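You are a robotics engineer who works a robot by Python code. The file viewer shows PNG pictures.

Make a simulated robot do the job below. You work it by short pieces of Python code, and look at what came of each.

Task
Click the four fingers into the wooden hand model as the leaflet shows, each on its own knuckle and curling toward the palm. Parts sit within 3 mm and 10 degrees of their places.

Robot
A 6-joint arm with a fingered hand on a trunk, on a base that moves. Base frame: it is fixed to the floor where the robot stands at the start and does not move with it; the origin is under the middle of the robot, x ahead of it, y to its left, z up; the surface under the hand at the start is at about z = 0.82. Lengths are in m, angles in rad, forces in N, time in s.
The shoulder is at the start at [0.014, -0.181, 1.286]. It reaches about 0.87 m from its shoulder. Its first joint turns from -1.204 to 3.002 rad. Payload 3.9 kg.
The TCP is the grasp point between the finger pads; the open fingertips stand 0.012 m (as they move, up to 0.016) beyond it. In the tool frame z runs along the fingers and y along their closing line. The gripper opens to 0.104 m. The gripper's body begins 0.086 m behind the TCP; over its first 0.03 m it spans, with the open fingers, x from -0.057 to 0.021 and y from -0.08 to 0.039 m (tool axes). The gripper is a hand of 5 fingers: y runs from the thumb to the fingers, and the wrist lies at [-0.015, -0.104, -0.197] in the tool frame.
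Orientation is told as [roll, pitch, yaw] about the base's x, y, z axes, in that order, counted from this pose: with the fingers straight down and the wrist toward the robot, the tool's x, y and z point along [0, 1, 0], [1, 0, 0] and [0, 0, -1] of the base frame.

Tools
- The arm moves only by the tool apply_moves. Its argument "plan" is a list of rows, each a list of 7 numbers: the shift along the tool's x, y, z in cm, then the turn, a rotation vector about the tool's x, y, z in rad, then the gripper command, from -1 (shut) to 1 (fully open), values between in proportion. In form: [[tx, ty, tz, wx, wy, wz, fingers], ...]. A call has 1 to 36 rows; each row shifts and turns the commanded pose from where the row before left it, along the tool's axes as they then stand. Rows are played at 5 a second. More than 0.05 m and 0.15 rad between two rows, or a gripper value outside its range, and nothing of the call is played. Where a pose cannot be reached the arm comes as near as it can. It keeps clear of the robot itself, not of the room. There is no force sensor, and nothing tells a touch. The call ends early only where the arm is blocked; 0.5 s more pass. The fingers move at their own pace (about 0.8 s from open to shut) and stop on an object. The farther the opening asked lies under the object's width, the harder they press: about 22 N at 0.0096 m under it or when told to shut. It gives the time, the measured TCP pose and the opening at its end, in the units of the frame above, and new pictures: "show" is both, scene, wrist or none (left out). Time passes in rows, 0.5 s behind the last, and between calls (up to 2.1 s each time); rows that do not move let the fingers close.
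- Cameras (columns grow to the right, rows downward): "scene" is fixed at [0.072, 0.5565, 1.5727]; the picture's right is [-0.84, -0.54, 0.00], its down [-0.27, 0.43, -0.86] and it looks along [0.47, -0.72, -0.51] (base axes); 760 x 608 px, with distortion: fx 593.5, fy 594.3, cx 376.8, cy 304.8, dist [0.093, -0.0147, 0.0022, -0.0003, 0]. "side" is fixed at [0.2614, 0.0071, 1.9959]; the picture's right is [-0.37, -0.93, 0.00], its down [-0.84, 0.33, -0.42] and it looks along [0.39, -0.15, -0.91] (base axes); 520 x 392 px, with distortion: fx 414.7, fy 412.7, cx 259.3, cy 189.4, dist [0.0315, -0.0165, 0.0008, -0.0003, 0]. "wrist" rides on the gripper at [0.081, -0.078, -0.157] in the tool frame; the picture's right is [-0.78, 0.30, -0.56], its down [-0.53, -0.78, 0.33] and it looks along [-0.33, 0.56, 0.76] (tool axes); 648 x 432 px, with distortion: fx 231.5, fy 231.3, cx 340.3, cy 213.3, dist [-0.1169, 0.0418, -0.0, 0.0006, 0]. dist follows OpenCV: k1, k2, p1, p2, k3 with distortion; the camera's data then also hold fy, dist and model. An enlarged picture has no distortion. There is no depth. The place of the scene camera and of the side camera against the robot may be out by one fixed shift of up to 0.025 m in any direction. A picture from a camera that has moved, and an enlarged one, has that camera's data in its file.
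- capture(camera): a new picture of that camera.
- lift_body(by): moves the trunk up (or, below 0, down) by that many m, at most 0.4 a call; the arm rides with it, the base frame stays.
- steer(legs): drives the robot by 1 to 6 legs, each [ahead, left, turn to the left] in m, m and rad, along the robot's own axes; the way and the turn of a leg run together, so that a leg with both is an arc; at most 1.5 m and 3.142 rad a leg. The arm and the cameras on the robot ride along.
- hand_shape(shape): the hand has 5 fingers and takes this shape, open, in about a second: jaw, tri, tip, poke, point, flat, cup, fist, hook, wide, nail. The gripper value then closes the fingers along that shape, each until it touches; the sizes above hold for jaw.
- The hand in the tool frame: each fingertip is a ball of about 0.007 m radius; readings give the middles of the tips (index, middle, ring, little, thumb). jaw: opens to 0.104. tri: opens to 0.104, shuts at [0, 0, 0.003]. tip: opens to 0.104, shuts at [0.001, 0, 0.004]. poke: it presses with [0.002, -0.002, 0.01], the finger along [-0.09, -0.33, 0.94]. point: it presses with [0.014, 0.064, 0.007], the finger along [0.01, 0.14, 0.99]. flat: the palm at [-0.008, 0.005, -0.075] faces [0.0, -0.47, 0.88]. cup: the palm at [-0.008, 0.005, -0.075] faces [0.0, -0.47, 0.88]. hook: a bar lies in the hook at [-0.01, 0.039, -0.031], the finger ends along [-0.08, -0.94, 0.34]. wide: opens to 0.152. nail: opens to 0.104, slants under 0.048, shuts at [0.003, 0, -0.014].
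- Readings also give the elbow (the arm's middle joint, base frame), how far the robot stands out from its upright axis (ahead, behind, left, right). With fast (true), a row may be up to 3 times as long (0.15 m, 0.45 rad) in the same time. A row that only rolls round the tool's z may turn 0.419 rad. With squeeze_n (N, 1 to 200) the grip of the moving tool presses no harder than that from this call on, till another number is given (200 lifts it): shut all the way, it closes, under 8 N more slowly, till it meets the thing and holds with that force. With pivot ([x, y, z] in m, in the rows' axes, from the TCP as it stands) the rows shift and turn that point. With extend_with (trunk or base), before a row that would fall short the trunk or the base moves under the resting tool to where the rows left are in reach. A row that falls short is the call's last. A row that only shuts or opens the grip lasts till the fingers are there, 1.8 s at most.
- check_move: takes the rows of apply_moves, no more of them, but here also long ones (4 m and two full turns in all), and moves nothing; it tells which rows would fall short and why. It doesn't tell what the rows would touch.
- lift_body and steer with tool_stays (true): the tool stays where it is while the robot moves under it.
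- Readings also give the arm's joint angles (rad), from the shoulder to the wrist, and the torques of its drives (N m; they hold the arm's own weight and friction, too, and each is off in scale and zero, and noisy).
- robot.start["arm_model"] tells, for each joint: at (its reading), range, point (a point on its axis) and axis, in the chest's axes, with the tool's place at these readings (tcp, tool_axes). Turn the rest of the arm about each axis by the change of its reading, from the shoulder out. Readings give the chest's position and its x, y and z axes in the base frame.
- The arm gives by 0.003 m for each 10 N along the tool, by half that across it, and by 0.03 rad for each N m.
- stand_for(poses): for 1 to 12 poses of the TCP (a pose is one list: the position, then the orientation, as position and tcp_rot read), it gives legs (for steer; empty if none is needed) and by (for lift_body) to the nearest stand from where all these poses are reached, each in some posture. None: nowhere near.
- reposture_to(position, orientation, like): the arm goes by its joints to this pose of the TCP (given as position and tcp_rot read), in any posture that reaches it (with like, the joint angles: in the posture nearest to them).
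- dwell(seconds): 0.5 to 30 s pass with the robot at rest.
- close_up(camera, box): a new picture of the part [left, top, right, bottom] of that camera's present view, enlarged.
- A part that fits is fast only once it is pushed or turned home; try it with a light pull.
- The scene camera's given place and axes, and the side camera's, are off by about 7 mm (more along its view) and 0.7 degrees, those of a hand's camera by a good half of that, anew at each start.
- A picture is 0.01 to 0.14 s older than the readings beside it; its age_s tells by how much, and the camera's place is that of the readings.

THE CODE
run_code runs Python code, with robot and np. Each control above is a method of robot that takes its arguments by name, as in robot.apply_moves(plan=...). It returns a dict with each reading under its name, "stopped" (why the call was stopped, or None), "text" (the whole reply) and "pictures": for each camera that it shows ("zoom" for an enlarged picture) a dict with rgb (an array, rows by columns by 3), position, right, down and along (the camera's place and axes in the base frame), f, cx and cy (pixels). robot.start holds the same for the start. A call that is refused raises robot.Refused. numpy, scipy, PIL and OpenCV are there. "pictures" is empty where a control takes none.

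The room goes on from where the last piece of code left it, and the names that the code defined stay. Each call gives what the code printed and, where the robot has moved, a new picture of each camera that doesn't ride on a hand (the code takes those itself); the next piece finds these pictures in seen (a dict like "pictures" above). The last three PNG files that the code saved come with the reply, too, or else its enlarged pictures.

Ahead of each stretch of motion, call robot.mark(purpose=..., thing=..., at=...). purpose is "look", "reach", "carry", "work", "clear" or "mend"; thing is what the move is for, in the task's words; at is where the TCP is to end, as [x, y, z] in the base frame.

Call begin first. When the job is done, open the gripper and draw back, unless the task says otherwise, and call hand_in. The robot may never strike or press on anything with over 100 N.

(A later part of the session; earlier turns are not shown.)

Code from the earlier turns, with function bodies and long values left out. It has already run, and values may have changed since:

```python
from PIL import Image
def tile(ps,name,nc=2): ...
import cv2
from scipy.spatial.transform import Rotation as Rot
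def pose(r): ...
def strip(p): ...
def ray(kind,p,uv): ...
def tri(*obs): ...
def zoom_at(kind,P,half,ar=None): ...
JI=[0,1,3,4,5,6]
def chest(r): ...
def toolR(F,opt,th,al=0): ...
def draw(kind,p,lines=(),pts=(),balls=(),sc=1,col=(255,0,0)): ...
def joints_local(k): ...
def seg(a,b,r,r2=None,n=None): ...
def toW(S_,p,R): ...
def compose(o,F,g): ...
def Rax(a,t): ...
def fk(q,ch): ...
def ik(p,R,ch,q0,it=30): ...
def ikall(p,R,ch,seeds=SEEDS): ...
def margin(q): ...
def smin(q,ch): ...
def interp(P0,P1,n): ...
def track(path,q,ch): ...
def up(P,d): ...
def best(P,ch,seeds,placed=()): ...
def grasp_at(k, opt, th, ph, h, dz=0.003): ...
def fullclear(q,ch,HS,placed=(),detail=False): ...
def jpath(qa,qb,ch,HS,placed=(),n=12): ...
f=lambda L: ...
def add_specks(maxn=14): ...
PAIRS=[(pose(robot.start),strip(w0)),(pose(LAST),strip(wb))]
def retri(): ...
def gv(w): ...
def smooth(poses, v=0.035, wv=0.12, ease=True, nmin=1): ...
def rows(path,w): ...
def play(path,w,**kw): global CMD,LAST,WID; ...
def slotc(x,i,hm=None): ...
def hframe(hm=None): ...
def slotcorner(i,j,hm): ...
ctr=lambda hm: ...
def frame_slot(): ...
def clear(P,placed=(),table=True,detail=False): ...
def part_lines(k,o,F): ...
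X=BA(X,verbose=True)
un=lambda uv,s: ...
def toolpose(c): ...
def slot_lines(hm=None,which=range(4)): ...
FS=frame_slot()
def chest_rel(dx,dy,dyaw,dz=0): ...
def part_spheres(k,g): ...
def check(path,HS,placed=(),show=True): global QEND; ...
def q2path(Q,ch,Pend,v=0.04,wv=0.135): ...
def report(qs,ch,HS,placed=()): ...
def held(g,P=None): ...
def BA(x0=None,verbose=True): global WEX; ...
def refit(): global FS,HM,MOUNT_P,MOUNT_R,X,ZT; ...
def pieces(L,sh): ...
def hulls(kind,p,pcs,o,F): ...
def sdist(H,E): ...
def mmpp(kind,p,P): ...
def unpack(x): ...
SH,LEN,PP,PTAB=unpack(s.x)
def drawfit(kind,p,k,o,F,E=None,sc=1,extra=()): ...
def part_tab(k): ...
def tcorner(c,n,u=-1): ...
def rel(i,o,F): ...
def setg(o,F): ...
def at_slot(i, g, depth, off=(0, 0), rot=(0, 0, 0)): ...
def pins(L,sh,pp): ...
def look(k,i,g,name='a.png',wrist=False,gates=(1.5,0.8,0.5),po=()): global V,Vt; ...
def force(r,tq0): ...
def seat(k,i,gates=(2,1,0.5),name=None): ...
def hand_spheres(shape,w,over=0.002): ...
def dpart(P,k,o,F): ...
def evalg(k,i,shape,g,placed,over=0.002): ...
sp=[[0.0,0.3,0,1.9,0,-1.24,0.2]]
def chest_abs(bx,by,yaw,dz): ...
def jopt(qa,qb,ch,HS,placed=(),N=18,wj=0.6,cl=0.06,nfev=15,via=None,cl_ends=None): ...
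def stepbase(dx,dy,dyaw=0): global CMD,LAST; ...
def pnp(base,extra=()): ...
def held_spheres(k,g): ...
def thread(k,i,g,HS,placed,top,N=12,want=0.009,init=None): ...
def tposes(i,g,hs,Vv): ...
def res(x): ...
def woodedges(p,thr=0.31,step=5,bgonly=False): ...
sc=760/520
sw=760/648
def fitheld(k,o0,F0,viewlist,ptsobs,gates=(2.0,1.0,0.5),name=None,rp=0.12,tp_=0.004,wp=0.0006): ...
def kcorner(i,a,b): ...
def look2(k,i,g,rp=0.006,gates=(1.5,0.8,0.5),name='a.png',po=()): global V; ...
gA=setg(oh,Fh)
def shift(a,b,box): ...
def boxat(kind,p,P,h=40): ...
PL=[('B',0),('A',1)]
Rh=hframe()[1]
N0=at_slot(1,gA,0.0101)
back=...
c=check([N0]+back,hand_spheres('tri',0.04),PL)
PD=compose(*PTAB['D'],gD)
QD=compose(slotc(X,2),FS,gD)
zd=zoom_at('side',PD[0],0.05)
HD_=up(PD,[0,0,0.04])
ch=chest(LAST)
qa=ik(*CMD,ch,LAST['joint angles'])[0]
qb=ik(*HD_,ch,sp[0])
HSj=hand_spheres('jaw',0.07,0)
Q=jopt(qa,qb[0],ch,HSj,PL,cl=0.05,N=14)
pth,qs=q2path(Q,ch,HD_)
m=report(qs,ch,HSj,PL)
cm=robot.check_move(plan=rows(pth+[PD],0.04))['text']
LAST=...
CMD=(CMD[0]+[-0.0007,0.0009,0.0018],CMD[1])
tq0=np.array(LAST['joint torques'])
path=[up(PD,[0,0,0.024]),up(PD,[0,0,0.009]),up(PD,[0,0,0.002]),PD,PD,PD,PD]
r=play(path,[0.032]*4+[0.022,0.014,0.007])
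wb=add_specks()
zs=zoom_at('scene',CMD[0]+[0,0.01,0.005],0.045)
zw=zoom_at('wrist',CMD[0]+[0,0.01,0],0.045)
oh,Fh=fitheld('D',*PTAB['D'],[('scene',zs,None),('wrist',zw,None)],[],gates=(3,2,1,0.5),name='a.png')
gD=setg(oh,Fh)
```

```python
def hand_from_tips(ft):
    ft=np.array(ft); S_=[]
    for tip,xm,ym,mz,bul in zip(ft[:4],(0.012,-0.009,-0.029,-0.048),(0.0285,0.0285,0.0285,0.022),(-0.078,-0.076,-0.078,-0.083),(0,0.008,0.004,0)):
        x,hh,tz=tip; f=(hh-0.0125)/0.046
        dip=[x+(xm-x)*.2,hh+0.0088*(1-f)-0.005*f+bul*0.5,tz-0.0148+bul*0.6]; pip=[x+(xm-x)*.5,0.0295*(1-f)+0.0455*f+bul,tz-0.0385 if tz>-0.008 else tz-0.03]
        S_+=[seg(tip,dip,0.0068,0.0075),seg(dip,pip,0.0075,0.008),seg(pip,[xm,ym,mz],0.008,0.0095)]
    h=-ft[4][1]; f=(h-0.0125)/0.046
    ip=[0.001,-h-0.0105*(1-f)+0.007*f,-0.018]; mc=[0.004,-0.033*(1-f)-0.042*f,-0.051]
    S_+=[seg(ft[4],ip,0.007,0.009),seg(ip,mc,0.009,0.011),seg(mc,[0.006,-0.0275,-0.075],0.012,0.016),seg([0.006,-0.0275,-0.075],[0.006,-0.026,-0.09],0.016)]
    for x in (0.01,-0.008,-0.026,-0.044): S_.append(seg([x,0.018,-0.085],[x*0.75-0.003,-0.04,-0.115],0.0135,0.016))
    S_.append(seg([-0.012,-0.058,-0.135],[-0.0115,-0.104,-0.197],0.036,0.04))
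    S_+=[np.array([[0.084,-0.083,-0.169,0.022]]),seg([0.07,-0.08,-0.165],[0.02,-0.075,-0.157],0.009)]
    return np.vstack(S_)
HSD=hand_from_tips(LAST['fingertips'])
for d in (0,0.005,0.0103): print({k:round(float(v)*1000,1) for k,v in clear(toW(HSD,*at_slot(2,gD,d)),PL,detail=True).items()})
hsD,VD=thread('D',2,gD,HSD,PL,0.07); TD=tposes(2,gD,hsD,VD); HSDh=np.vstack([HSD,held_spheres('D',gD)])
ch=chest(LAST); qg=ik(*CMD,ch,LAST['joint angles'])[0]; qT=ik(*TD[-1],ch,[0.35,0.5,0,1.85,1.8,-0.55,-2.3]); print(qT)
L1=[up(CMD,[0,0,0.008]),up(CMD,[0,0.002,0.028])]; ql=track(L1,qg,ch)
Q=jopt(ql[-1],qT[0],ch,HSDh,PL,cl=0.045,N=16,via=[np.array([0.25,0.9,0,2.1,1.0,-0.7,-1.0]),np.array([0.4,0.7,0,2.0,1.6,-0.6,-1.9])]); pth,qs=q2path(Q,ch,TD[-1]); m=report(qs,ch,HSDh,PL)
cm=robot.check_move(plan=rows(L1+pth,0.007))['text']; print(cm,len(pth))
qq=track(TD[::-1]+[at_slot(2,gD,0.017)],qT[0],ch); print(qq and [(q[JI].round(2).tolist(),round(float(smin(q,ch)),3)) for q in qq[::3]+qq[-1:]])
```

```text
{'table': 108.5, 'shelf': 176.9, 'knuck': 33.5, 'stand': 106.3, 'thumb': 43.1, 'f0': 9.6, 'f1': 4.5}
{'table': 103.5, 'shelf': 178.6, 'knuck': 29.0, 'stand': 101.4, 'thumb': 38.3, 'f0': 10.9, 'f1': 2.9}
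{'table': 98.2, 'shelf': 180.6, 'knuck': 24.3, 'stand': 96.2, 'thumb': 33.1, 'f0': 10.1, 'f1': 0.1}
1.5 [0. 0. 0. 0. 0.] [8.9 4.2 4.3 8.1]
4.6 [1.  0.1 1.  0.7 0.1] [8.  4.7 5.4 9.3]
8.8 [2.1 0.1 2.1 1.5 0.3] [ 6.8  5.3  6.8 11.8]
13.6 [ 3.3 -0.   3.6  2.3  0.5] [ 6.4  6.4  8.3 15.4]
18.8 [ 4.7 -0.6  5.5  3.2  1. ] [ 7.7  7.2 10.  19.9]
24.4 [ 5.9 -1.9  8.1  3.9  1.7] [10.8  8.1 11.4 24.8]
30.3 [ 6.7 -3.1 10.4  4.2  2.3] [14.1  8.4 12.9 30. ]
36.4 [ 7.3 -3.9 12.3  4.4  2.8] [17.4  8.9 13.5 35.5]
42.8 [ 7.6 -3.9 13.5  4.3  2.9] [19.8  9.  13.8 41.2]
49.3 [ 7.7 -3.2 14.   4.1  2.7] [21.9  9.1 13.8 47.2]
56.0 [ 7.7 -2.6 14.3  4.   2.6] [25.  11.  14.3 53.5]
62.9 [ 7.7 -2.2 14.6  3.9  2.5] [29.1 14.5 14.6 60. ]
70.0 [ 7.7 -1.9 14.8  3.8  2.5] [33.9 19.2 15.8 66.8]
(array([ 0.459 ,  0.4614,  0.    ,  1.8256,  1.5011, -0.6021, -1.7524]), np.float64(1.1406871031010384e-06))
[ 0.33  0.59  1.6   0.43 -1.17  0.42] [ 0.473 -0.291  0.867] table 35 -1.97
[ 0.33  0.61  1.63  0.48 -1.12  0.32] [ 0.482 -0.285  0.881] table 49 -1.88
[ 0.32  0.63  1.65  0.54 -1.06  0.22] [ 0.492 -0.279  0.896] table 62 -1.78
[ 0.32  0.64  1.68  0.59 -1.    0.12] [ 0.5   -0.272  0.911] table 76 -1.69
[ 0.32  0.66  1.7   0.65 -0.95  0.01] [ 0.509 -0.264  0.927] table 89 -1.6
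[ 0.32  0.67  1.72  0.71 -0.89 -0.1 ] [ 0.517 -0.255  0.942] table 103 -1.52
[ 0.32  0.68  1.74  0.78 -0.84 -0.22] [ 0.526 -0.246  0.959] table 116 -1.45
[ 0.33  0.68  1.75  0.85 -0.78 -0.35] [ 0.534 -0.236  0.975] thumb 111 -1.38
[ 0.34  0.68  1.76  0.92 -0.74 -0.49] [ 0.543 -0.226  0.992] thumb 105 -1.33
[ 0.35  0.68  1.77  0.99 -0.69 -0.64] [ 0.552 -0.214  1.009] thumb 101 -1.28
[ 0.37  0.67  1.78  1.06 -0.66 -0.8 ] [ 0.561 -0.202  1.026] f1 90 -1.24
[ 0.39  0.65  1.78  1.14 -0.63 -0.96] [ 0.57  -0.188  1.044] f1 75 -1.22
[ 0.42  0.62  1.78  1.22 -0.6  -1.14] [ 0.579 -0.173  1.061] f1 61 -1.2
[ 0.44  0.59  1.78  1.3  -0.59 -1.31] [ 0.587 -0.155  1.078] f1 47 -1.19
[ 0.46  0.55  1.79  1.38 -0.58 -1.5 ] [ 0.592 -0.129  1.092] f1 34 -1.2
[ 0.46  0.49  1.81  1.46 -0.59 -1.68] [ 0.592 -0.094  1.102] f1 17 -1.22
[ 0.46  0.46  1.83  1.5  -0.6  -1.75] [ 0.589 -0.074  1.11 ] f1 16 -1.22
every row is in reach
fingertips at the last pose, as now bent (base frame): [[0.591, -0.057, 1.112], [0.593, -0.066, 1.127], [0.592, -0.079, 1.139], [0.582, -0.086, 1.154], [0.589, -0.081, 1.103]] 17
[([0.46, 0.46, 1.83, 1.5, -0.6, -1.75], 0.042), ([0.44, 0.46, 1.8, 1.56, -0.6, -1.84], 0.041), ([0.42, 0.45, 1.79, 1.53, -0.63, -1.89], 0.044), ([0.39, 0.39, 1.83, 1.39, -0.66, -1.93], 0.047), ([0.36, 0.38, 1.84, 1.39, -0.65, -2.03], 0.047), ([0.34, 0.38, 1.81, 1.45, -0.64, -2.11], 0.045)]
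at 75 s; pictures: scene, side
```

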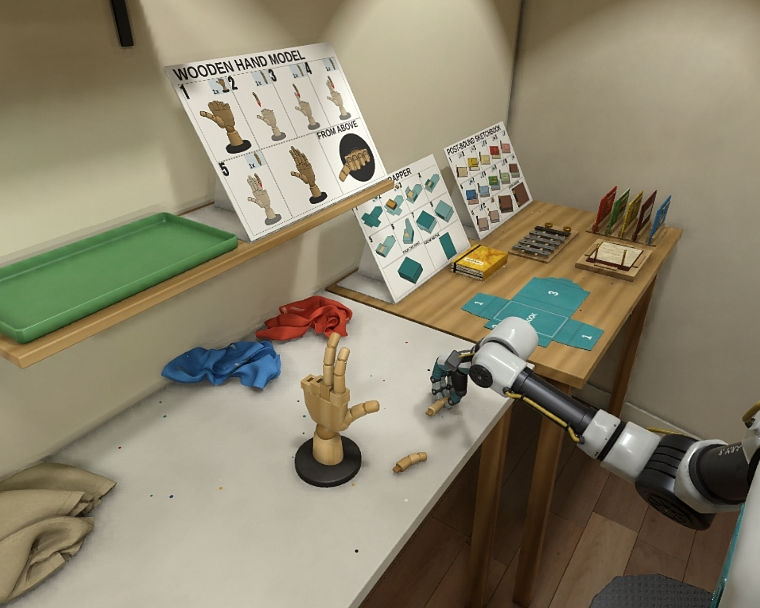

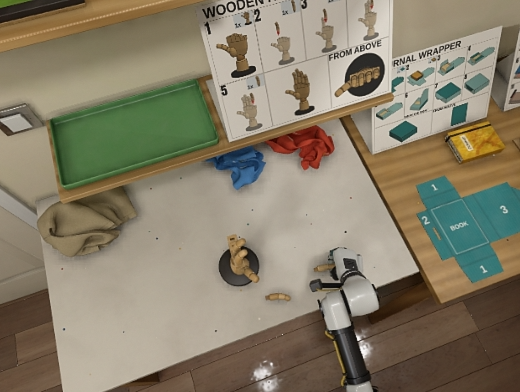

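```python
TOP=up(TD[-1],[0.002,0,0.014]); qT=ik(*TOP,ch,qT[0])
Q=jopt(ql[-1],qT[0],ch,HSDh,PL,cl=0.05,N=16,via=[np.array([0.25,0.9,0,2.1,1.0,-0.7,-1.0]),np.array([0.45,0.7,0,2.0,1.5,-0.6,-1.6])]); pth,qs=q2path(Q,ch,TOP,v=0.033)
ms=[round(fullclear(q,ch,HSDh,PL)*1000) for q in qs]; print(ms)
cm=robot.check_move(plan=rows(L1+pth,0.007))['text']; print(cm,len(pth))
if min(ms)>=20 and cm.startswith('every row'):
    robot.mark(purpose='carry',thing='ring finger',at=QD[0].round(4).tolist())
    r=play(L1+pth,0.007); print(r['fingertips'])
    wb=robot.capture(camera='wrist')['pictures']['wrist']; PAIRS.append((pose(LAST),strip(wb)))
    oh,Fh=held(gD); c=oh+Fh@[0.03,0.005,0]
    V={'scene':zoom_at('scene',c,0.06),'wrist':zoom_at('wrist',c-[0,0,0.025],0.07),'side':zoom_at('side',c,0.055)}
    tile([drawfit(kk,V[kk],'D',oh,Fh,sc=760/V[kk]['rgb'].shape[1],extra=slot_lines()) for kk in V],'a.png')
```

```text
[36, 51, 65, 79, 94, 108, 114, 108, 104, 91, 77, 65, 55, 49, 37, 25, 22]
every row is in reach
fingertips at the last pose, as now bent (base frame): [[0.593, -0.057, 1.125], [0.595, -0.066, 1.141], [0.594, -0.079, 1.153], [0.584, -0.086, 1.168], [0.591, -0.081, 1.117]] 17
t 79.7 stopped None pos [ 0.5876 -0.0743  1.1217] err mm [-3.5 -0.2 -1.8] rot err deg [-0.11 -0.12 -0.16] width 0.015 q [ 0.48  0.44  0.    1.85  1.42 -0.62 -1.68] chest [-0.0684, 0.18, 1.2274]
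[[0.0066, 0.0142, 0.0023], [-0.0104, 0.0147, 0.0035], [-0.0286, 0.0119, 0.0008], [-0.043, 0.0132, -0.0114], [-0.0009, -0.011, 0.0023]]
at 80 s; pictures: scene, side, a.png
```

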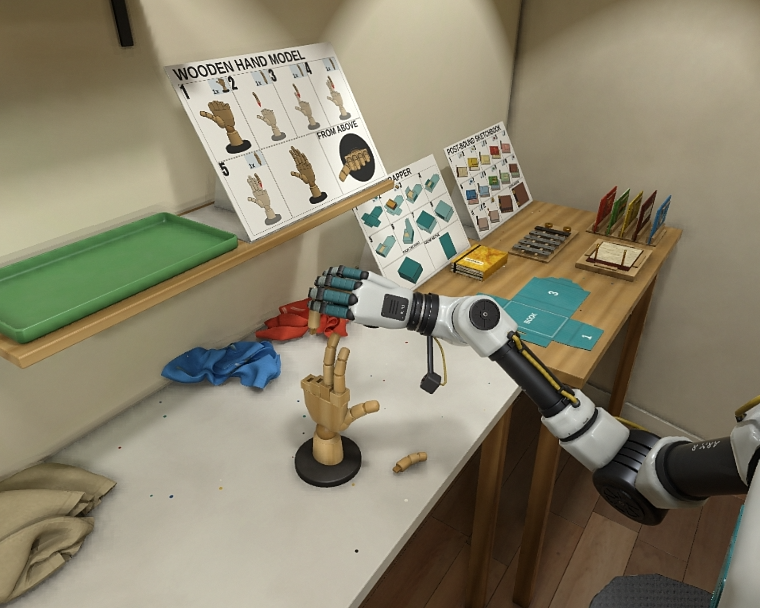

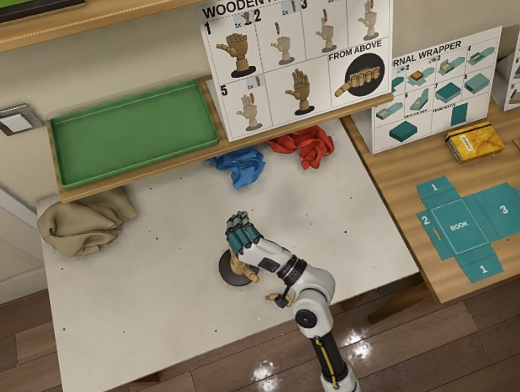

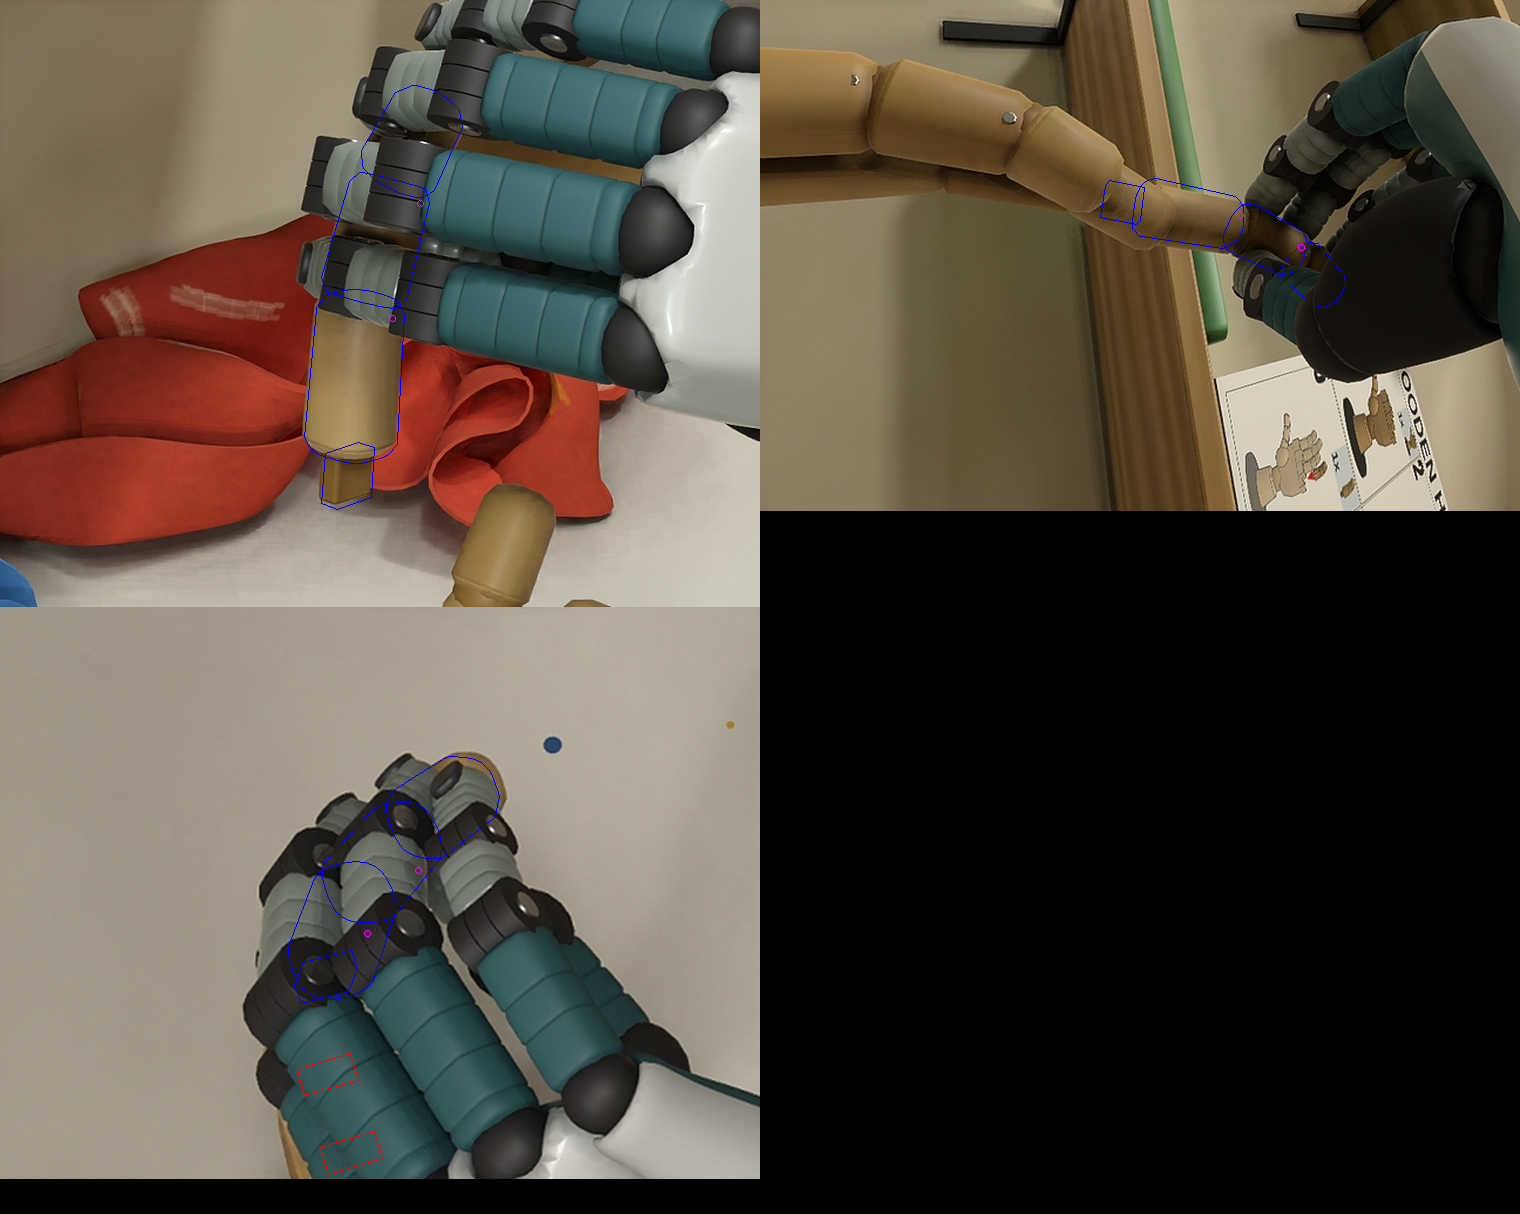

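```python
pI=pins(LEN['B'],SH,PP)@FS.T+slotc(X,0)+[0,0,0.0005]
tp=pnp(wb,[(V['wrist'],pI[0],un((95,79),sw),1.5e-3),(V['wrist'],pI[1],un((249,118),sw),1.5e-3)])
oh,Fh=held(gD)
Vt=zoom_at('scene',oh+Fh@[0.008,0,0],0.026); Vw=zoom_at('wrist',oh+Fh@[0.03,0.003,0],0.028); Vd=zoom_at('side',oh+Fh@[0.06,0.012,0],0.028)
oh,Fh=fitheld('D',*held(gD),[('scene',Vt,None),('scene',V['scene'],None),('wrist',Vw,None),('side',Vd,None)],[],gates=(1.6,1.0,0.6,0.45),name='a.png',rp=0.03)
rel(2,oh,Fh); rel(2,*held(gD)); print(((tp[0]-oh)@Fh*1000).round(1),gD[0]*1000)
```

```text
extra [ 1.2502  0.7958 -1.2292 -0.4333  0.0103 -0.0149] tool-CMD mm [-1.    0.45 -1.19] [-0.25 -0.02 -0.12]
fit dx [ 1.45 -1.11 -0.11] rot [-0.86 -0.28 -1.82] wrist off [-0.06 -0.37  0.04] sd [0.29 0.34 0.29] [0.28 0.4  0.81] n [164, 77, 57, 11]
tenon end (row,back,up) mm [11.39 -2.88 83.85] shoulder [12.01 -5.45 94.16] rot deg (row,back,up) [14.01  3.28  0.7 ]
tenon end (row,back,up) mm [ 9.72 -1.75 84.  ] shoulder [10.48 -4.45 94.27] rot deg (row,back,up) [14.79  3.84  2.49]
[40.   5.7 -4.9] [41.5659  6.1622 -3.2194]
at 80 s; pictures: a.png
```

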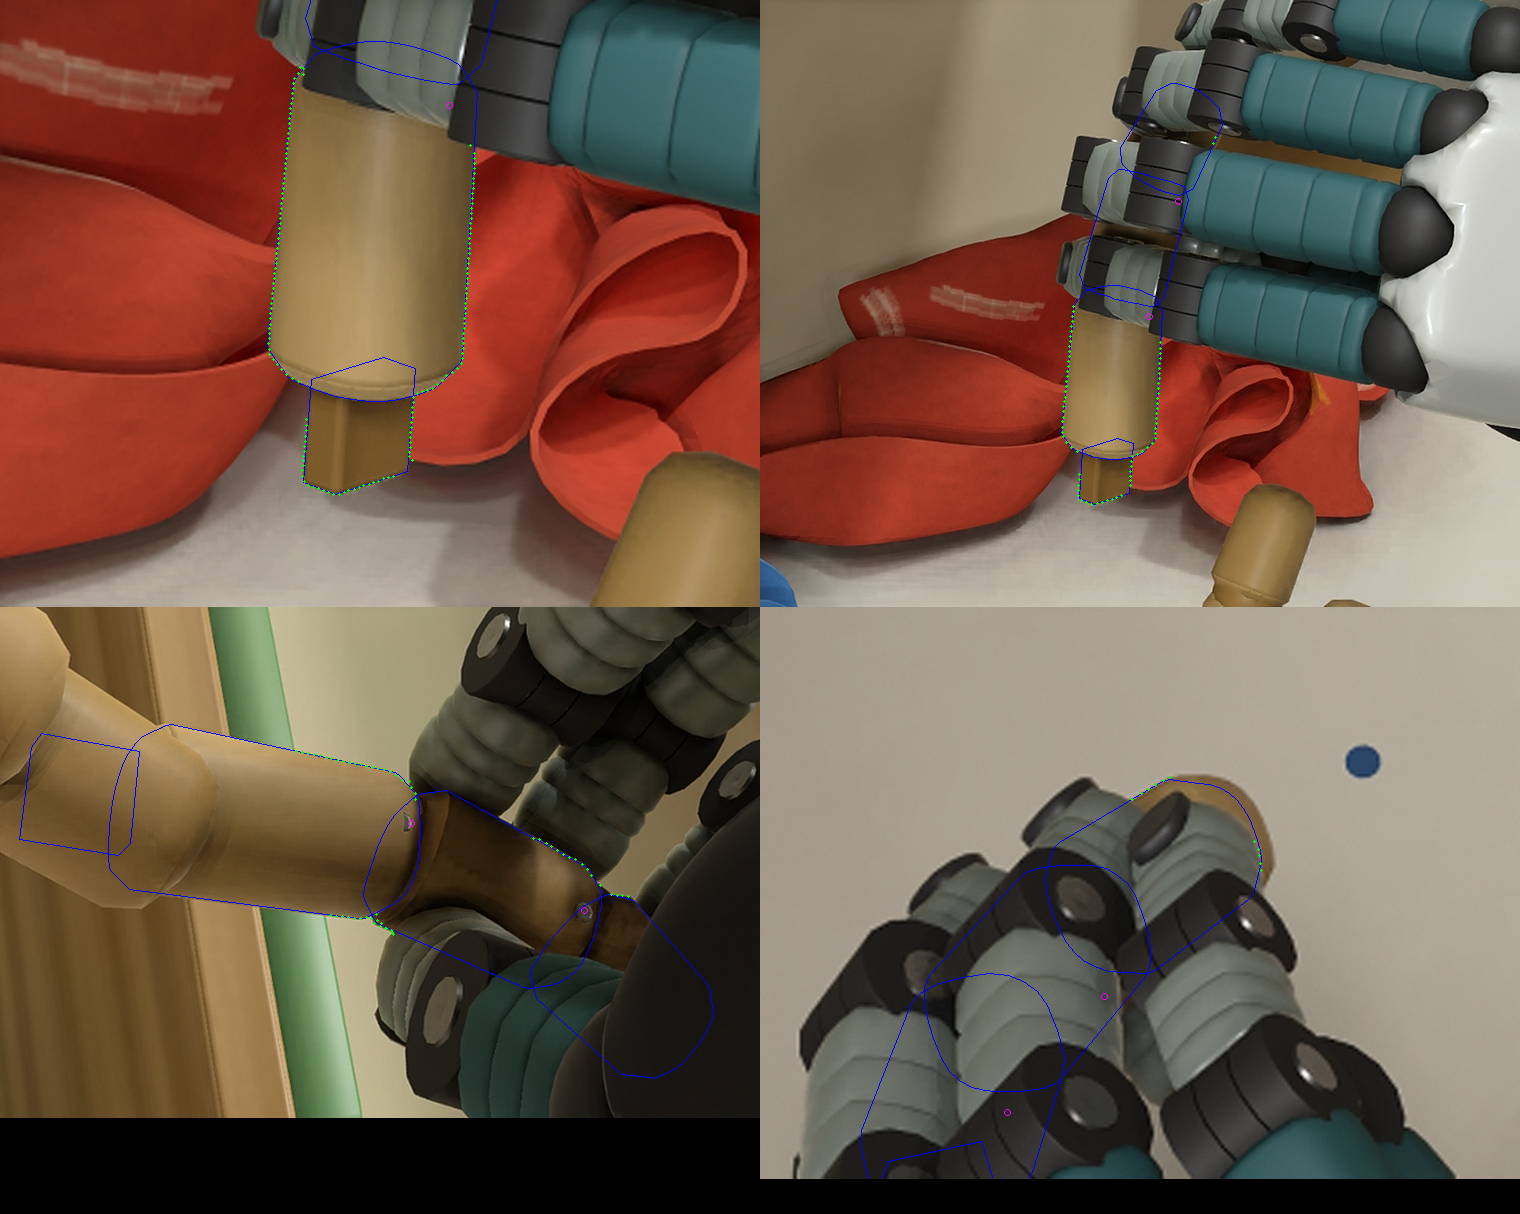

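```python
def edges_bg(p,minb=120,step=3):
    E=woodedges(p,step=step); im=cv2.GaussianBlur(p['rgb'].astype(np.float32),(0,0),1.0); o=[]
    for u,v in E:
        w=im[int(v)-7:int(v)+8,int(u)-7:int(u)+8].reshape(-1,3); nw=w[(w[:,0]-w[:,2])/(w[:,0]+8)<0.25]
        if len(nw)>20 and np.mean((nw[:,0]>nw[:,1]+4)&(nw[:,0]>minb))>0.8: o.append((u,v))
    return np.array(o).reshape(-1,2)
oh,Fh=fitheld('D',oh,Fh,[('scene',Vt,None),('scene',V['scene'],None),('wrist',Vw,None),('side',Vd,edges_bg(Vd,step=2))],[('scene',Vt,(-1,-1),(337,494),.15),('wrist',Vw,'p2',un((585,304),sw),.2)],gates=(1.6,1.0,0.6,0.45),name='a.png',rp=0.03,wp=0.0012)
rel(2,oh,Fh); print(((tp[0]-oh)@Fh*1000).round(1))
for nm,a,x in [('rDIP',(403,817-607),-0.0355),('rPIP',(408,921-607),-0.037),('lDIP',(496,828-607),-0.05),('lPIP',(527,906-607),-0.052),('mDIP',(323,853-607),-0.018),('mPIP',(316,970-607),-0.019)]:
    print(nm,((onplane_:=ray('side',V['side'],un(a,sc))) and (lambda o,d:((o+d[0]*(((CMD[0]+CMD[1][:,0]*x-o)@CMD[1][:,0])/(d[0]@CMD[1][:,0]))-CMD[0])@CMD[1]*1000).round(1))(*onplane_)))
HSD=hand_from_tips(LAST['fingertips']); W_=toW(HSD[HSD[:,2]>-0.07],*CMD)
Image.fromarray(draw('side',V['side'],balls=[(s[:3],s[3]) for s in W_ if True][::2],sc=2)).save('b.png')
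```

```text
fit dx [ 0.93 -1.07 -0.89] rot [ 0.25  0.28 -1.1 ] wrist off [-1.24  0.76  0.83] sd [0.25 0.29 0.26] [0.27 0.4  0.68] n [164, 75, 56, 64]
tenon end (row,back,up) mm [12.4  -3.82 82.97] shoulder [13.02 -6.45 93.27] rot deg (row,back,up) [14.27  3.44 -0.43]
[40.6  4.4 -5.9]
rDIP [-35.5  22.6  -9.8]
rPIP [-37.   33.6 -33.9]
lDIP [-50.   15.7 -23.7]
lPIP [-52.   19.1 -42.7]
mDIP [-18.   29.5  -4.8]
mPIP [-19.   43.6 -31.2]
at 80 s; pictures: a.png, b.png
```

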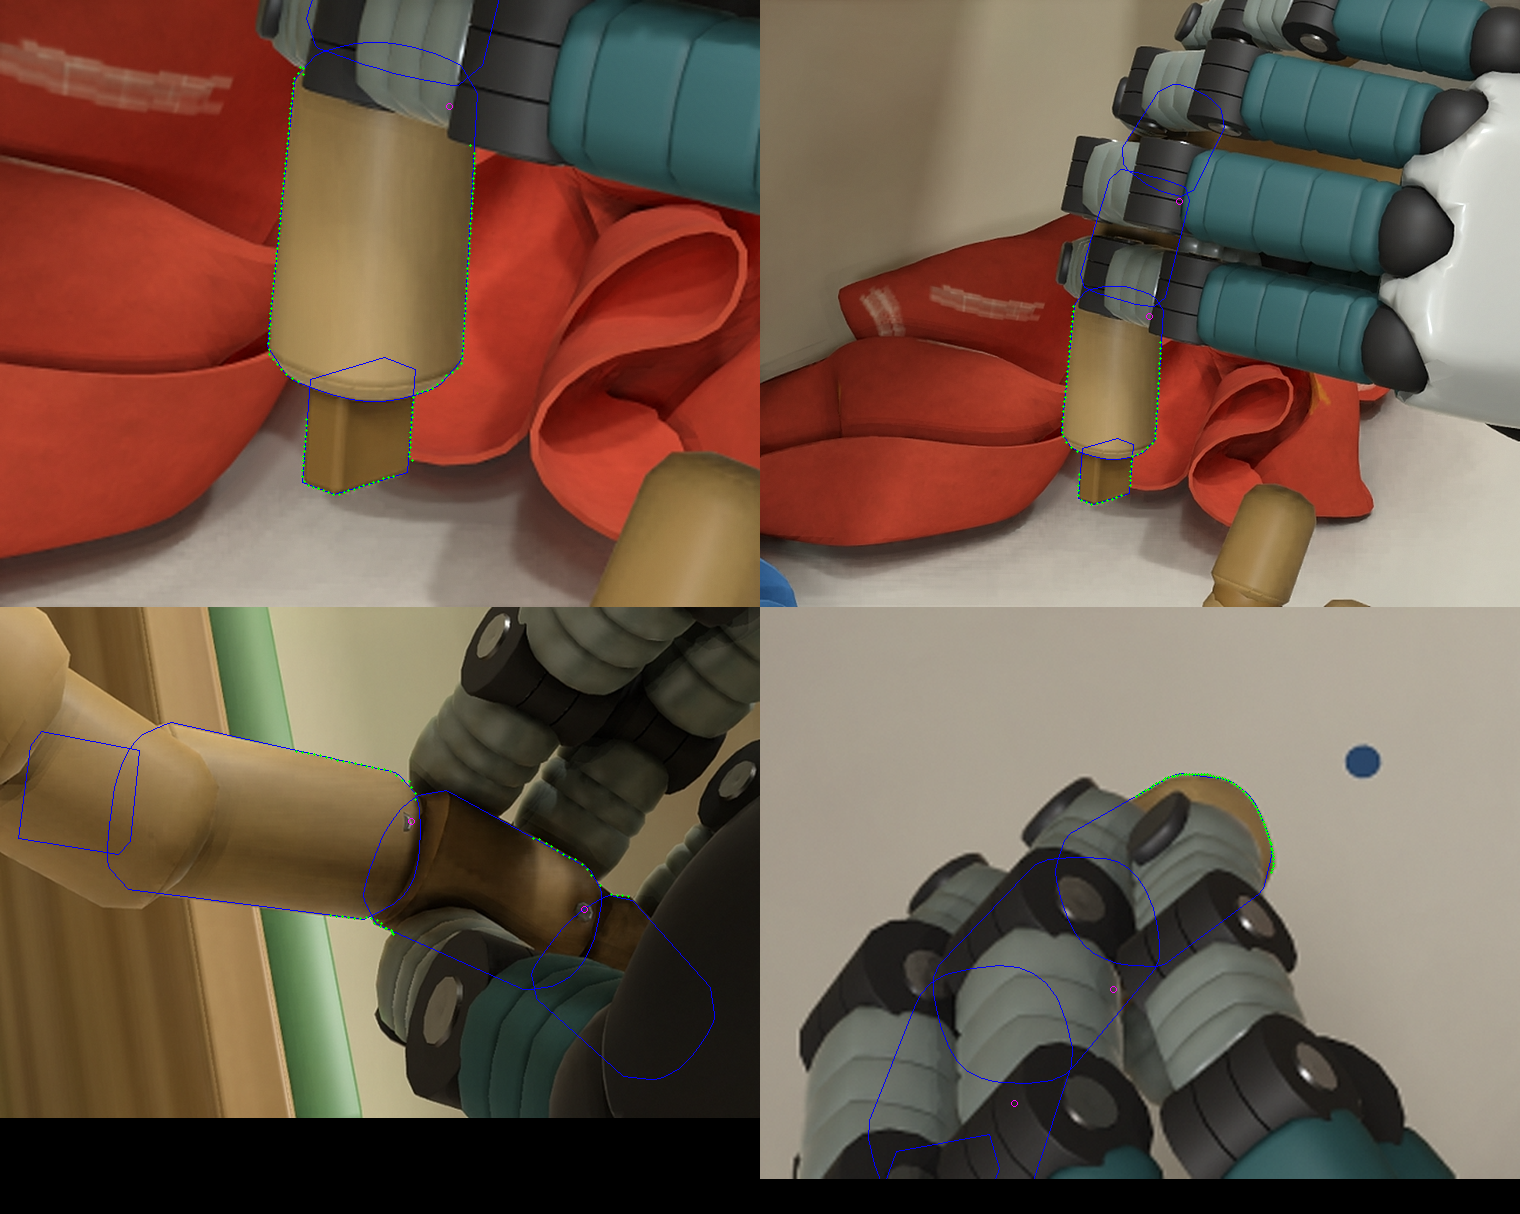

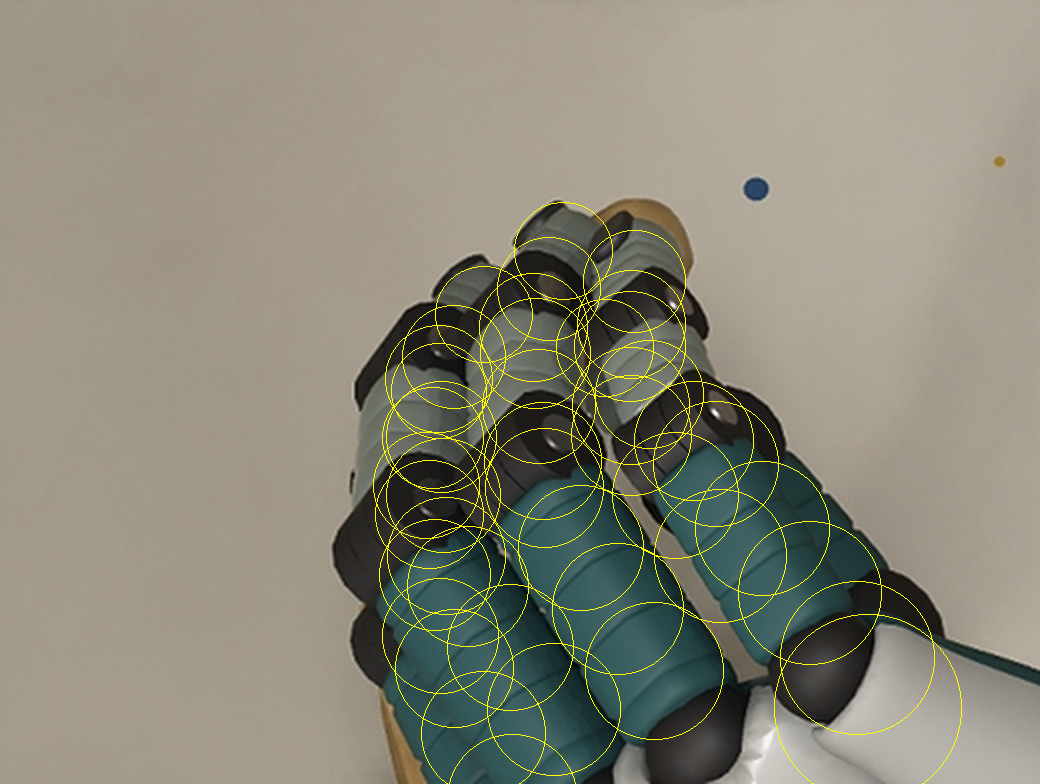

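```python
c=CMD[0]+CMD[1]@[-0.04,0.02,-0.04]
Ls=zoom_at('scene',c,0.042); Ld=zoom_at('side',c,0.05)
def grid(xp):
    L=[]
    for y in (0.01,0.02,0.03): L.append([CMD[0]+CMD[1]@[xp,y,z] for z in (0,-0.09)])
    return L
Image.fromarray(draw('scene',Ls,sc=1.5)).save('a.png'); Image.fromarray(draw('side',Ld,sc=2.2)).save('b.png')
```

```text
at 80 s; pictures: a.png, b.png
```

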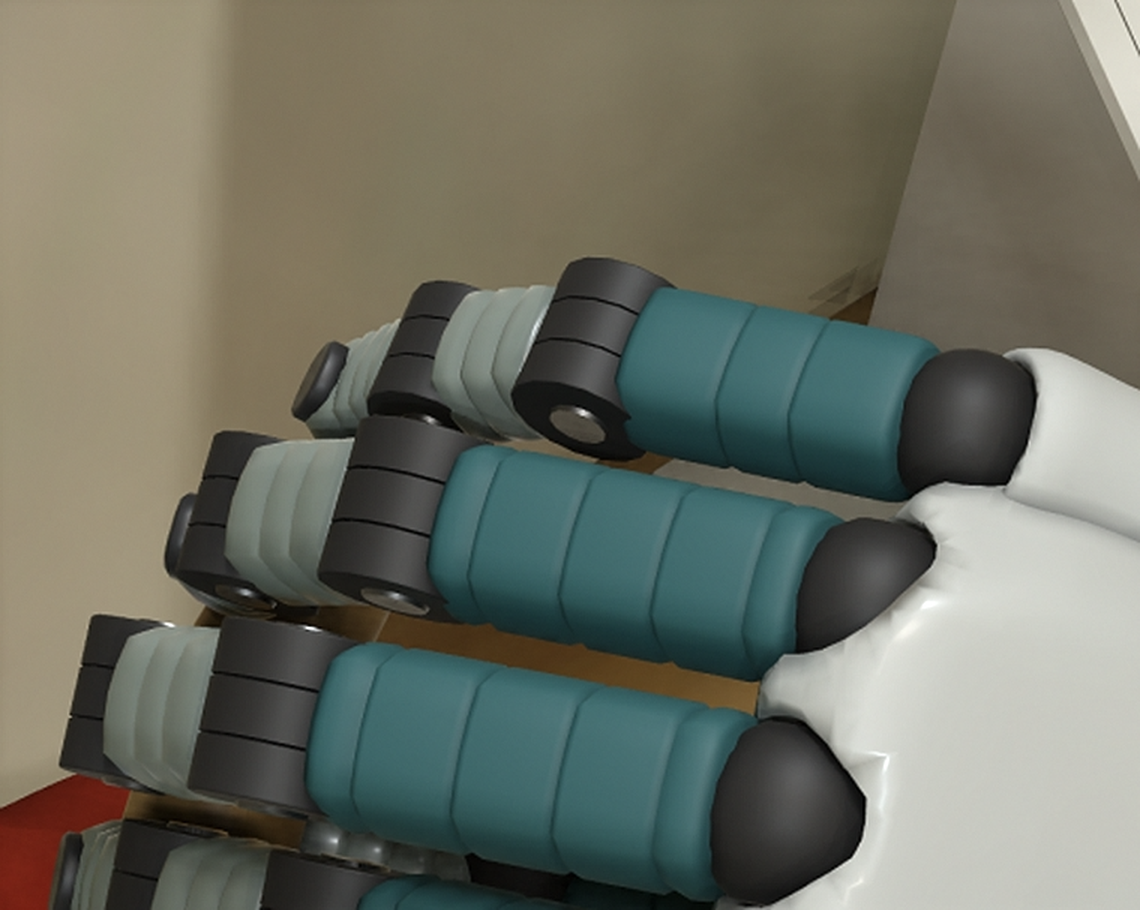

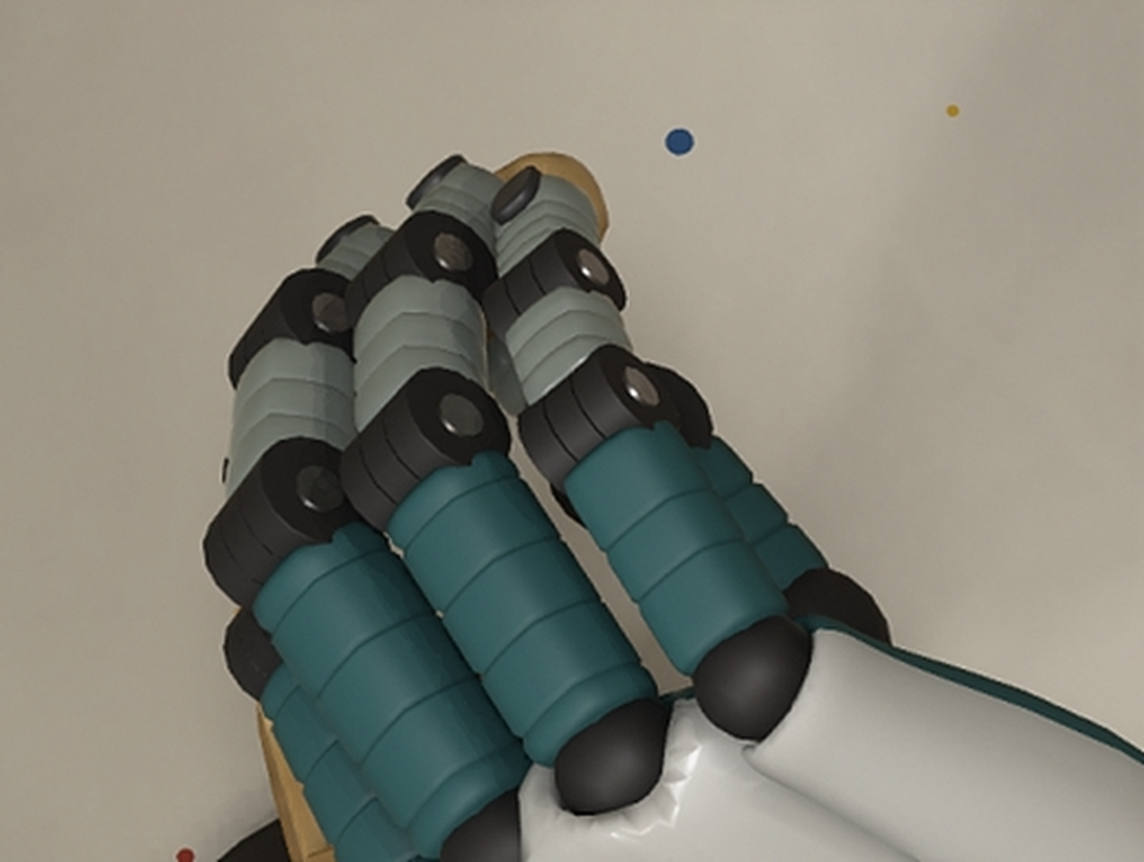

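```python
JT={}
for nm,a,b_ in [('lPIP',(599,355),(599,413)),('lDIP',(436,360),(555,289)),('lMCP',(975,420),(755,680)),('rPIP',(409,517),(425,447)),('rDIP',(257,524),(419,278)),('rMCP',(875,590),(615,765)),('ltip',(355,388),(548,215))]:
    P,e=tri(('scene',Ls,un(a,1.5)),('side',Ld,un(b_,2.2))); JT[nm]=(P-CMD[0])@CMD[1]; print(nm,(JT[nm]*1000).round(1),((P-oh)@Fh*1000).round(1),round(e*1000,2))
print(LAST['fingertips'], ((tp[0]-CMD[0])@CMD[1]*1000).round(1))
```

```text
lPIP [-49.4  24.2 -43.8] [100.4   2.2 -43.8] 0.08
lDIP [-47.2  20.2 -23.8] [ 95.2   3.2 -24. ] 0.54
lMCP [-48.8  19.9 -82.2] [102.   10.1 -81.6] 0.12
rPIP [-30.8  35.3 -34.3] [ 85.8 -15.2 -37.4] 0.19
rDIP [-29.1  23.3  -9. ] [ 77.8  -7.1 -11.8] 0.01
rMCP [-31.1  29.8 -81.2] [ 88.7  -5.  -83.5] 0.27
ltip [-44.2  13.5 -10.8] [ 88.9   7.2 -11. ] 0.66
[[0.0066, 0.0142, 0.0023], [-0.0104, 0.0147, 0.0035], [-0.0286, 0.0119, 0.0008], [-0.043, 0.0132, -0.0114], [-0.0009, -0.011, 0.0023]] [ 1.4 -0.3 -0.8]
at 80 s; pictures: none, as the robot has not moved
```

```python
def hand_from_tips(ft):
    ft=np.array(ft); S_=[]
    # closed reference: tip y, dip, pip, mcp ; open (y=0.058) dip y, pip y
    REF=[(0.0125,[0.008,0.0213,-0.0108],[0.010,0.0295,-0.0346],[0.012,0.0285,-0.078],0.054,0.046,(0.0068,0.0075,0.008,0.0095)),
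         (0.0145,[-0.011,0.029,-0.005],[-0.011,0.043,-0.0315],[-0.009,0.0285,-0.078],0.06,0.064,(0.0068,0.0075,0.0085,0.0095)),
         (0.012,[-0.029,0.0233,-0.009],[-0.031,0.0353,-0.0343],[-0.031,0.029,-0.081],0.058,0.055,(0.0068,0.0072,0.008,0.009)),
         (0.0133,[-0.047,0.020,-0.0238],[-0.0494,0.0242,-0.0438],[-0.049,0.020,-0.082],0.052,0.043,(0.0062,0.0065,0.0072,0.0078))]
    for tip,(y0,dip,pip,mcp,dy,py,rr) in zip(ft[:4],REF):
        f=(tip[1]-y0)/(0.058-y0); dip=np.array(dip); pip=np.array(pip); dip[1]+=(dy-dip[1])*f; pip[1]+=(py-pip[1])*f
        S_+=[seg(tip,dip,rr[0],rr[1]),seg(dip,pip,rr[1],rr[2]),seg(pip,mcp,rr[2],rr[3])]
    h=-ft[4][1]; f=(h-0.0125)/0.046
    ip=[0.001,-h-0.0105*(1-f)+0.007*f,-0.018]; mc=[0.004,-0.033*(1-f)-0.042*f,-0.051]
    S_+=[seg(ft[4],ip,0.007,0.009),seg(ip,mc,0.009,0.011),seg(mc,[0.006,-0.0275,-0.075],0.012,0.016),seg([0.006,-0.0275,-0.075],[0.006,-0.026,-0.09],0.016)]
    for x in (0.01,-0.008,-0.026,-0.044): S_.append(seg([x,0.018,-0.085],[x*0.75-0.003,-0.04,-0.115],0.0135,0.016))
    S_.append(seg([-0.012,-0.058,-0.135],[-0.0115,-0.104,-0.197],0.036,0.04))
    S_+=[np.array([[0.084,-0.083,-0.169,0.022]]),seg([0.07,-0.08,-0.165],[0.02,-0.075,-0.157],0.009)]
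    return np.vstack(S_)
gD=setg(oh,Fh); print(gD[0]); FTD=np.array(LAST['fingertips']); HSD=hand_from_tips(FTD)
for d in (0,0.005,0.0101): print({k:round(float(v)*1000,1) for k,v in clear(toW(HSD,*at_slot(2,gD,d)),PL,detail=True).items()})
PL3=PL+[('D',2)]
FTC=np.array([[0.0066,0.0145,0.0035],[-0.0106,0.0148,0.0035],[-0.028,0.012,0.0008],[-0.0435,0.0135,-0.0114],[0,-0.0105,0.002]])
HSC=hand_from_tips(FTC); HSO=hand_from_tips(FTC+np.array([[0,.009,0]]*4+[[0,-.011,0]]))
def graspC(th,ph,h,dz,dal=0):
    J=joints_local('C'); cum=np.r_[0,np.cumsum(LEN['C'])]; f=lambda s:np.array([np.interp(s,cum,J[:,i]) for i in range(3)])
    a,b=f(h-0.0066),f(h+0.0106); chd=b-a; al=np.arctan2(chd[1],chd[0])+dal
    R=toolR(np.eye(3),2,th,al)@Rot.from_rotvec([ph,0,0]).as_matrix()
    c=a+chd*0.384
    return c+np.array([0,0,-dz])-R[:,2]*0.0035-R[:,1]*0.002,R
for h in (0.020,0.023,0.026,0.029,0.032):
    out=[]
    for th in (0,4,8,12,16):
        for ph in (-4,0,4,8):
            for dz in (0,0.001,0.002):
                g=graspC(np.radians(th),np.radians(ph),h,dz)
                tab=clear(toW(HSO,*compose(*PTAB['C'],g)),detail=True)['table']
                if tab<-0.0006: continue
                d=[clear(toW(HSC,*at_slot(3,g,dd)),PL3,detail=True) for dd in (-0.001,0.0101)]
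                dd={k:[round(float(x[k])*1000,1) for x in d] for k in ('knuck','f0','f1','f2')}
                out.append((min(min(v) for v in dd.values()),th,ph,dz,round(float(tab)*1000,1),dd))
    out.sort(key=lambda o:-o[0])
    for o in out[:1]+[o for o in out if o[3]<=0.001][:1]+[o for o in out if o[3]==0][:1]: print(h,o)
```

```text
[ 0.0419  0.0045 -0.0049]
{'table': 110.6, 'shelf': 178.0, 'knuck': 33.9, 'stand': 106.5, 'thumb': 44.3, 'f0': 9.4, 'f1': 3.7}
{'table': 105.6, 'shelf': 179.7, 'knuck': 29.3, 'stand': 101.6, 'thumb': 39.5, 'f0': 10.8, 'f1': 2.6}
{'table': 100.5, 'shelf': 181.6, 'knuck': 24.6, 'stand': 96.6, 'thumb': 34.6, 'f0': 9.7, 'f1': 1.0}
0.02 (1.9, 8, 4, 0.001, 0.2, {'knuck': [12.3, 1.9], 'f0': [4.4, 4.4], 'f1': [8.0, 8.0], 'f2': [2.0, 2.0]})
0.02 (1.9, 8, 4, 0.001, 0.2, {'knuck': [12.3, 1.9], 'f0': [4.4, 4.4], 'f1': [8.0, 8.0], 'f2': [2.0, 2.0]})
0.02 (1.7, 8, 0, 0, 0.5, {'knuck': [12.1, 1.7], 'f0': [5.0, 2.8], 'f1': [10.5, 7.6], 'f2': [3.6, 3.6]})
0.023 (3.2, 8, 0, 0.001, 1.3, {'knuck': [15.0, 5.1], 'f0': [5.8, 3.3], 'f1': [10.1, 5.6], 'f2': [3.4, 3.2]})
0.023 (3.2, 8, 0, 0.001, 1.3, {'knuck': [15.0, 5.1], 'f0': [5.8, 3.3], 'f1': [10.1, 5.6], 'f2': [3.4, 3.2]})
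0.023 (2.4, 8, 0, 0, 0.3, {'knuck': [15.2, 5.3], 'f0': [4.9, 2.4], 'f1': [10.3, 5.7], 'f2': [3.8, 3.8]})
0.026 (2.5, 8, 0, 0.001, 1.2, {'knuck': [16.5, 8.2], 'f0': [5.5, 2.7], 'f1': [9.7, 4.1], 'f2': [3.2, 2.5]})
0.026 (2.5, 8, 0, 0.001, 1.2, {'knuck': [16.5, 8.2], 'f0': [5.5, 2.7], 'f1': [9.7, 4.1], 'f2': [3.2, 2.5]})
0.026 (2.1, 4, 4, 0, -0.3, {'knuck': [11.2, 2.1], 'f0': [3.7, 3.7], 'f1': [8.2, 5.8], 'f2': [2.8, 2.4]})
0.029 (2.7, 8, 4, 0.001, -0.3, {'knuck': [17.5, 8.3], 'f0': [5.2, 4.7], 'f1': [8.7, 6.6], 'f2': [2.7, 2.7]})
0.029 (2.7, 8, 4, 0.001, -0.3, {'knuck': [17.5, 8.3], 'f0': [5.2, 4.7], 'f1': [8.7, 6.6], 'f2': [2.7, 2.7]})
0.029 (2.1, 8, 0, 0, 0.0, {'knuck': [18.1, 9.6], 'f0': [4.5, 2.1], 'f1': [9.5, 3.7], 'f2': [3.6, 2.5]})
0.032 (2.9, 8, 4, 0.001, -0.4, {'knuck': [19.4, 9.9], 'f0': [5.1, 4.9], 'f1': [9.0, 5.7], 'f2': [2.9, 2.9]})
0.032 (2.9, 8, 4, 0.001, -0.4, {'knuck': [19.4, 9.9], 'f0': [5.1, 4.9], 'f1': [9.0, 5.7], 'f2': [2.9, 2.9]})
0.032 (2.2, 8, 0, 0, -0.1, {'knuck': [19.7, 11.0], 'f0': [4.4, 2.2], 'f1': [8.9, 2.8], 'f2': [4.4, 2.4]})
at 80 s; pictures: none, as the robot has not moved
```

```python
hsD,VD=thread('D',2,gD,HSD,PL,0.07,init=VD); TD=tposes(2,gD,hsD,VD)
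path=TD[:0:-1]
c=check(path+[TD[0]],HSD,PL); cm=robot.check_move(plan=rows(path+[TD[0],at_slot(2,gD,0.016)],0.007))['text']; print(cm)
if c>3 and cm.startswith('every row'):
    robot.mark(purpose='carry',thing='ring finger',at=at_slot(2,gD,0.0101)[0].round(4).tolist())
    r=play(path,0.007); print(r['fingertips'])
    oh,Fh=held(gD); c=oh+Fh@[0.03,0.005,0]
    V={'scene':zoom_at('scene',c,0.055),'wrist':zoom_at('wrist',oh+[-0.005,0,0.012],0.04),'side':zoom_at('side',c+[0,0,0.01],0.04)}
    Vt=zoom_at('scene',slotc(X,2)+[0,0,0.008],0.022)
    tile([drawfit(kk,p,'D',oh,Fh,sc=760/p['rgb'].shape[1],extra=slot_lines()) for kk,p in list(V.items())+[('scene',Vt)]],'a.png')
```

```text
1.5 [0. 0. 0. 0. 0.] [8.6 3.4 4.3 8.1]
4.6 [1.  0.1 1.  0.7 0.1] [8.  4.1 5.4 9.3]
8.8 [ 2.2 -0.   2.3  1.5  0.3] [ 6.9  4.9  6.9 11.8]
13.6 [ 3.5 -0.2  3.7  2.4  0.6] [ 6.7  6.1  8.4 15.5]
18.8 [ 4.9 -0.7  5.7  3.3  1. ] [ 8.4  6.8 10.1 20. ]
24.4 [ 6.1 -1.9  8.1  4.   1.7] [11.9  7.7 11.7 25. ]
30.3 [ 6.9 -3.1 10.4  4.3  2.4] [15.7  8.  13.1 30.1]
36.4 [ 7.4 -4.  12.4  4.4  2.9] [19.1  8.8 13.6 35.5]
42.8 [ 7.6 -4.  13.5  4.3  2.9] [21.3  8.9 13.8 41.2]
49.3 [ 7.7 -3.2 14.   4.1  2.7] [23.3  9.1 13.8 47.2]
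56.0 [ 7.7 -2.6 14.3  4.   2.6] [26.4 11.  14.3 53.5]
62.9 [ 7.7 -2.2 14.6  3.9  2.5] [30.4 14.6 14.6 60. ]
70.0 [ 7.7 -1.9 14.8  3.8  2.5] [35.2 19.4 15.8 66.8]
13 rows; clear [('f1', 19.4), ('f1', 14.6), ('f1', 11.0), ('f1', 9.1), ('f1', 8.9), ('f1', 8.8), ('f1', 8.0), ('f1', 7.7), ('f1', 6.8), ('f1', 6.1), ('f1', 4.9), ('f1', 4.1), ('f1', 3.4)] margin 0.69 smin 0.042 qend [ 0.37  0.42  0.    1.82  1.48 -0.68 -2.05]
every row is in reach
fingertips at the last pose, as now bent (base frame): [[0.579, -0.041, 1.025], [0.581, -0.045, 1.041], [0.579, -0.054, 1.057], [0.569, -0.058, 1.073], [0.578, -0.066, 1.023]]
t 82.6 stopped None pos [ 0.5781 -0.0577  1.0467] err mm [-0.4 -0.3 -0.9] rot err deg [-0.06  0.03  0.22] width 0.0153 q [ 0.38  0.41  0.    1.82  1.47 -0.69 -2.03] chest [-0.0686, 0.1801, 1.2274]
[[0.0066, 0.0142, 0.0023], [-0.0101, 0.0148, 0.0024], [-0.0262, 0.0123, -0.0002], [-0.043, 0.0132, -0.0114], [-0.0009, -0.011, 0.0023]]
at 83 s; pictures: scene, side, a.png
```

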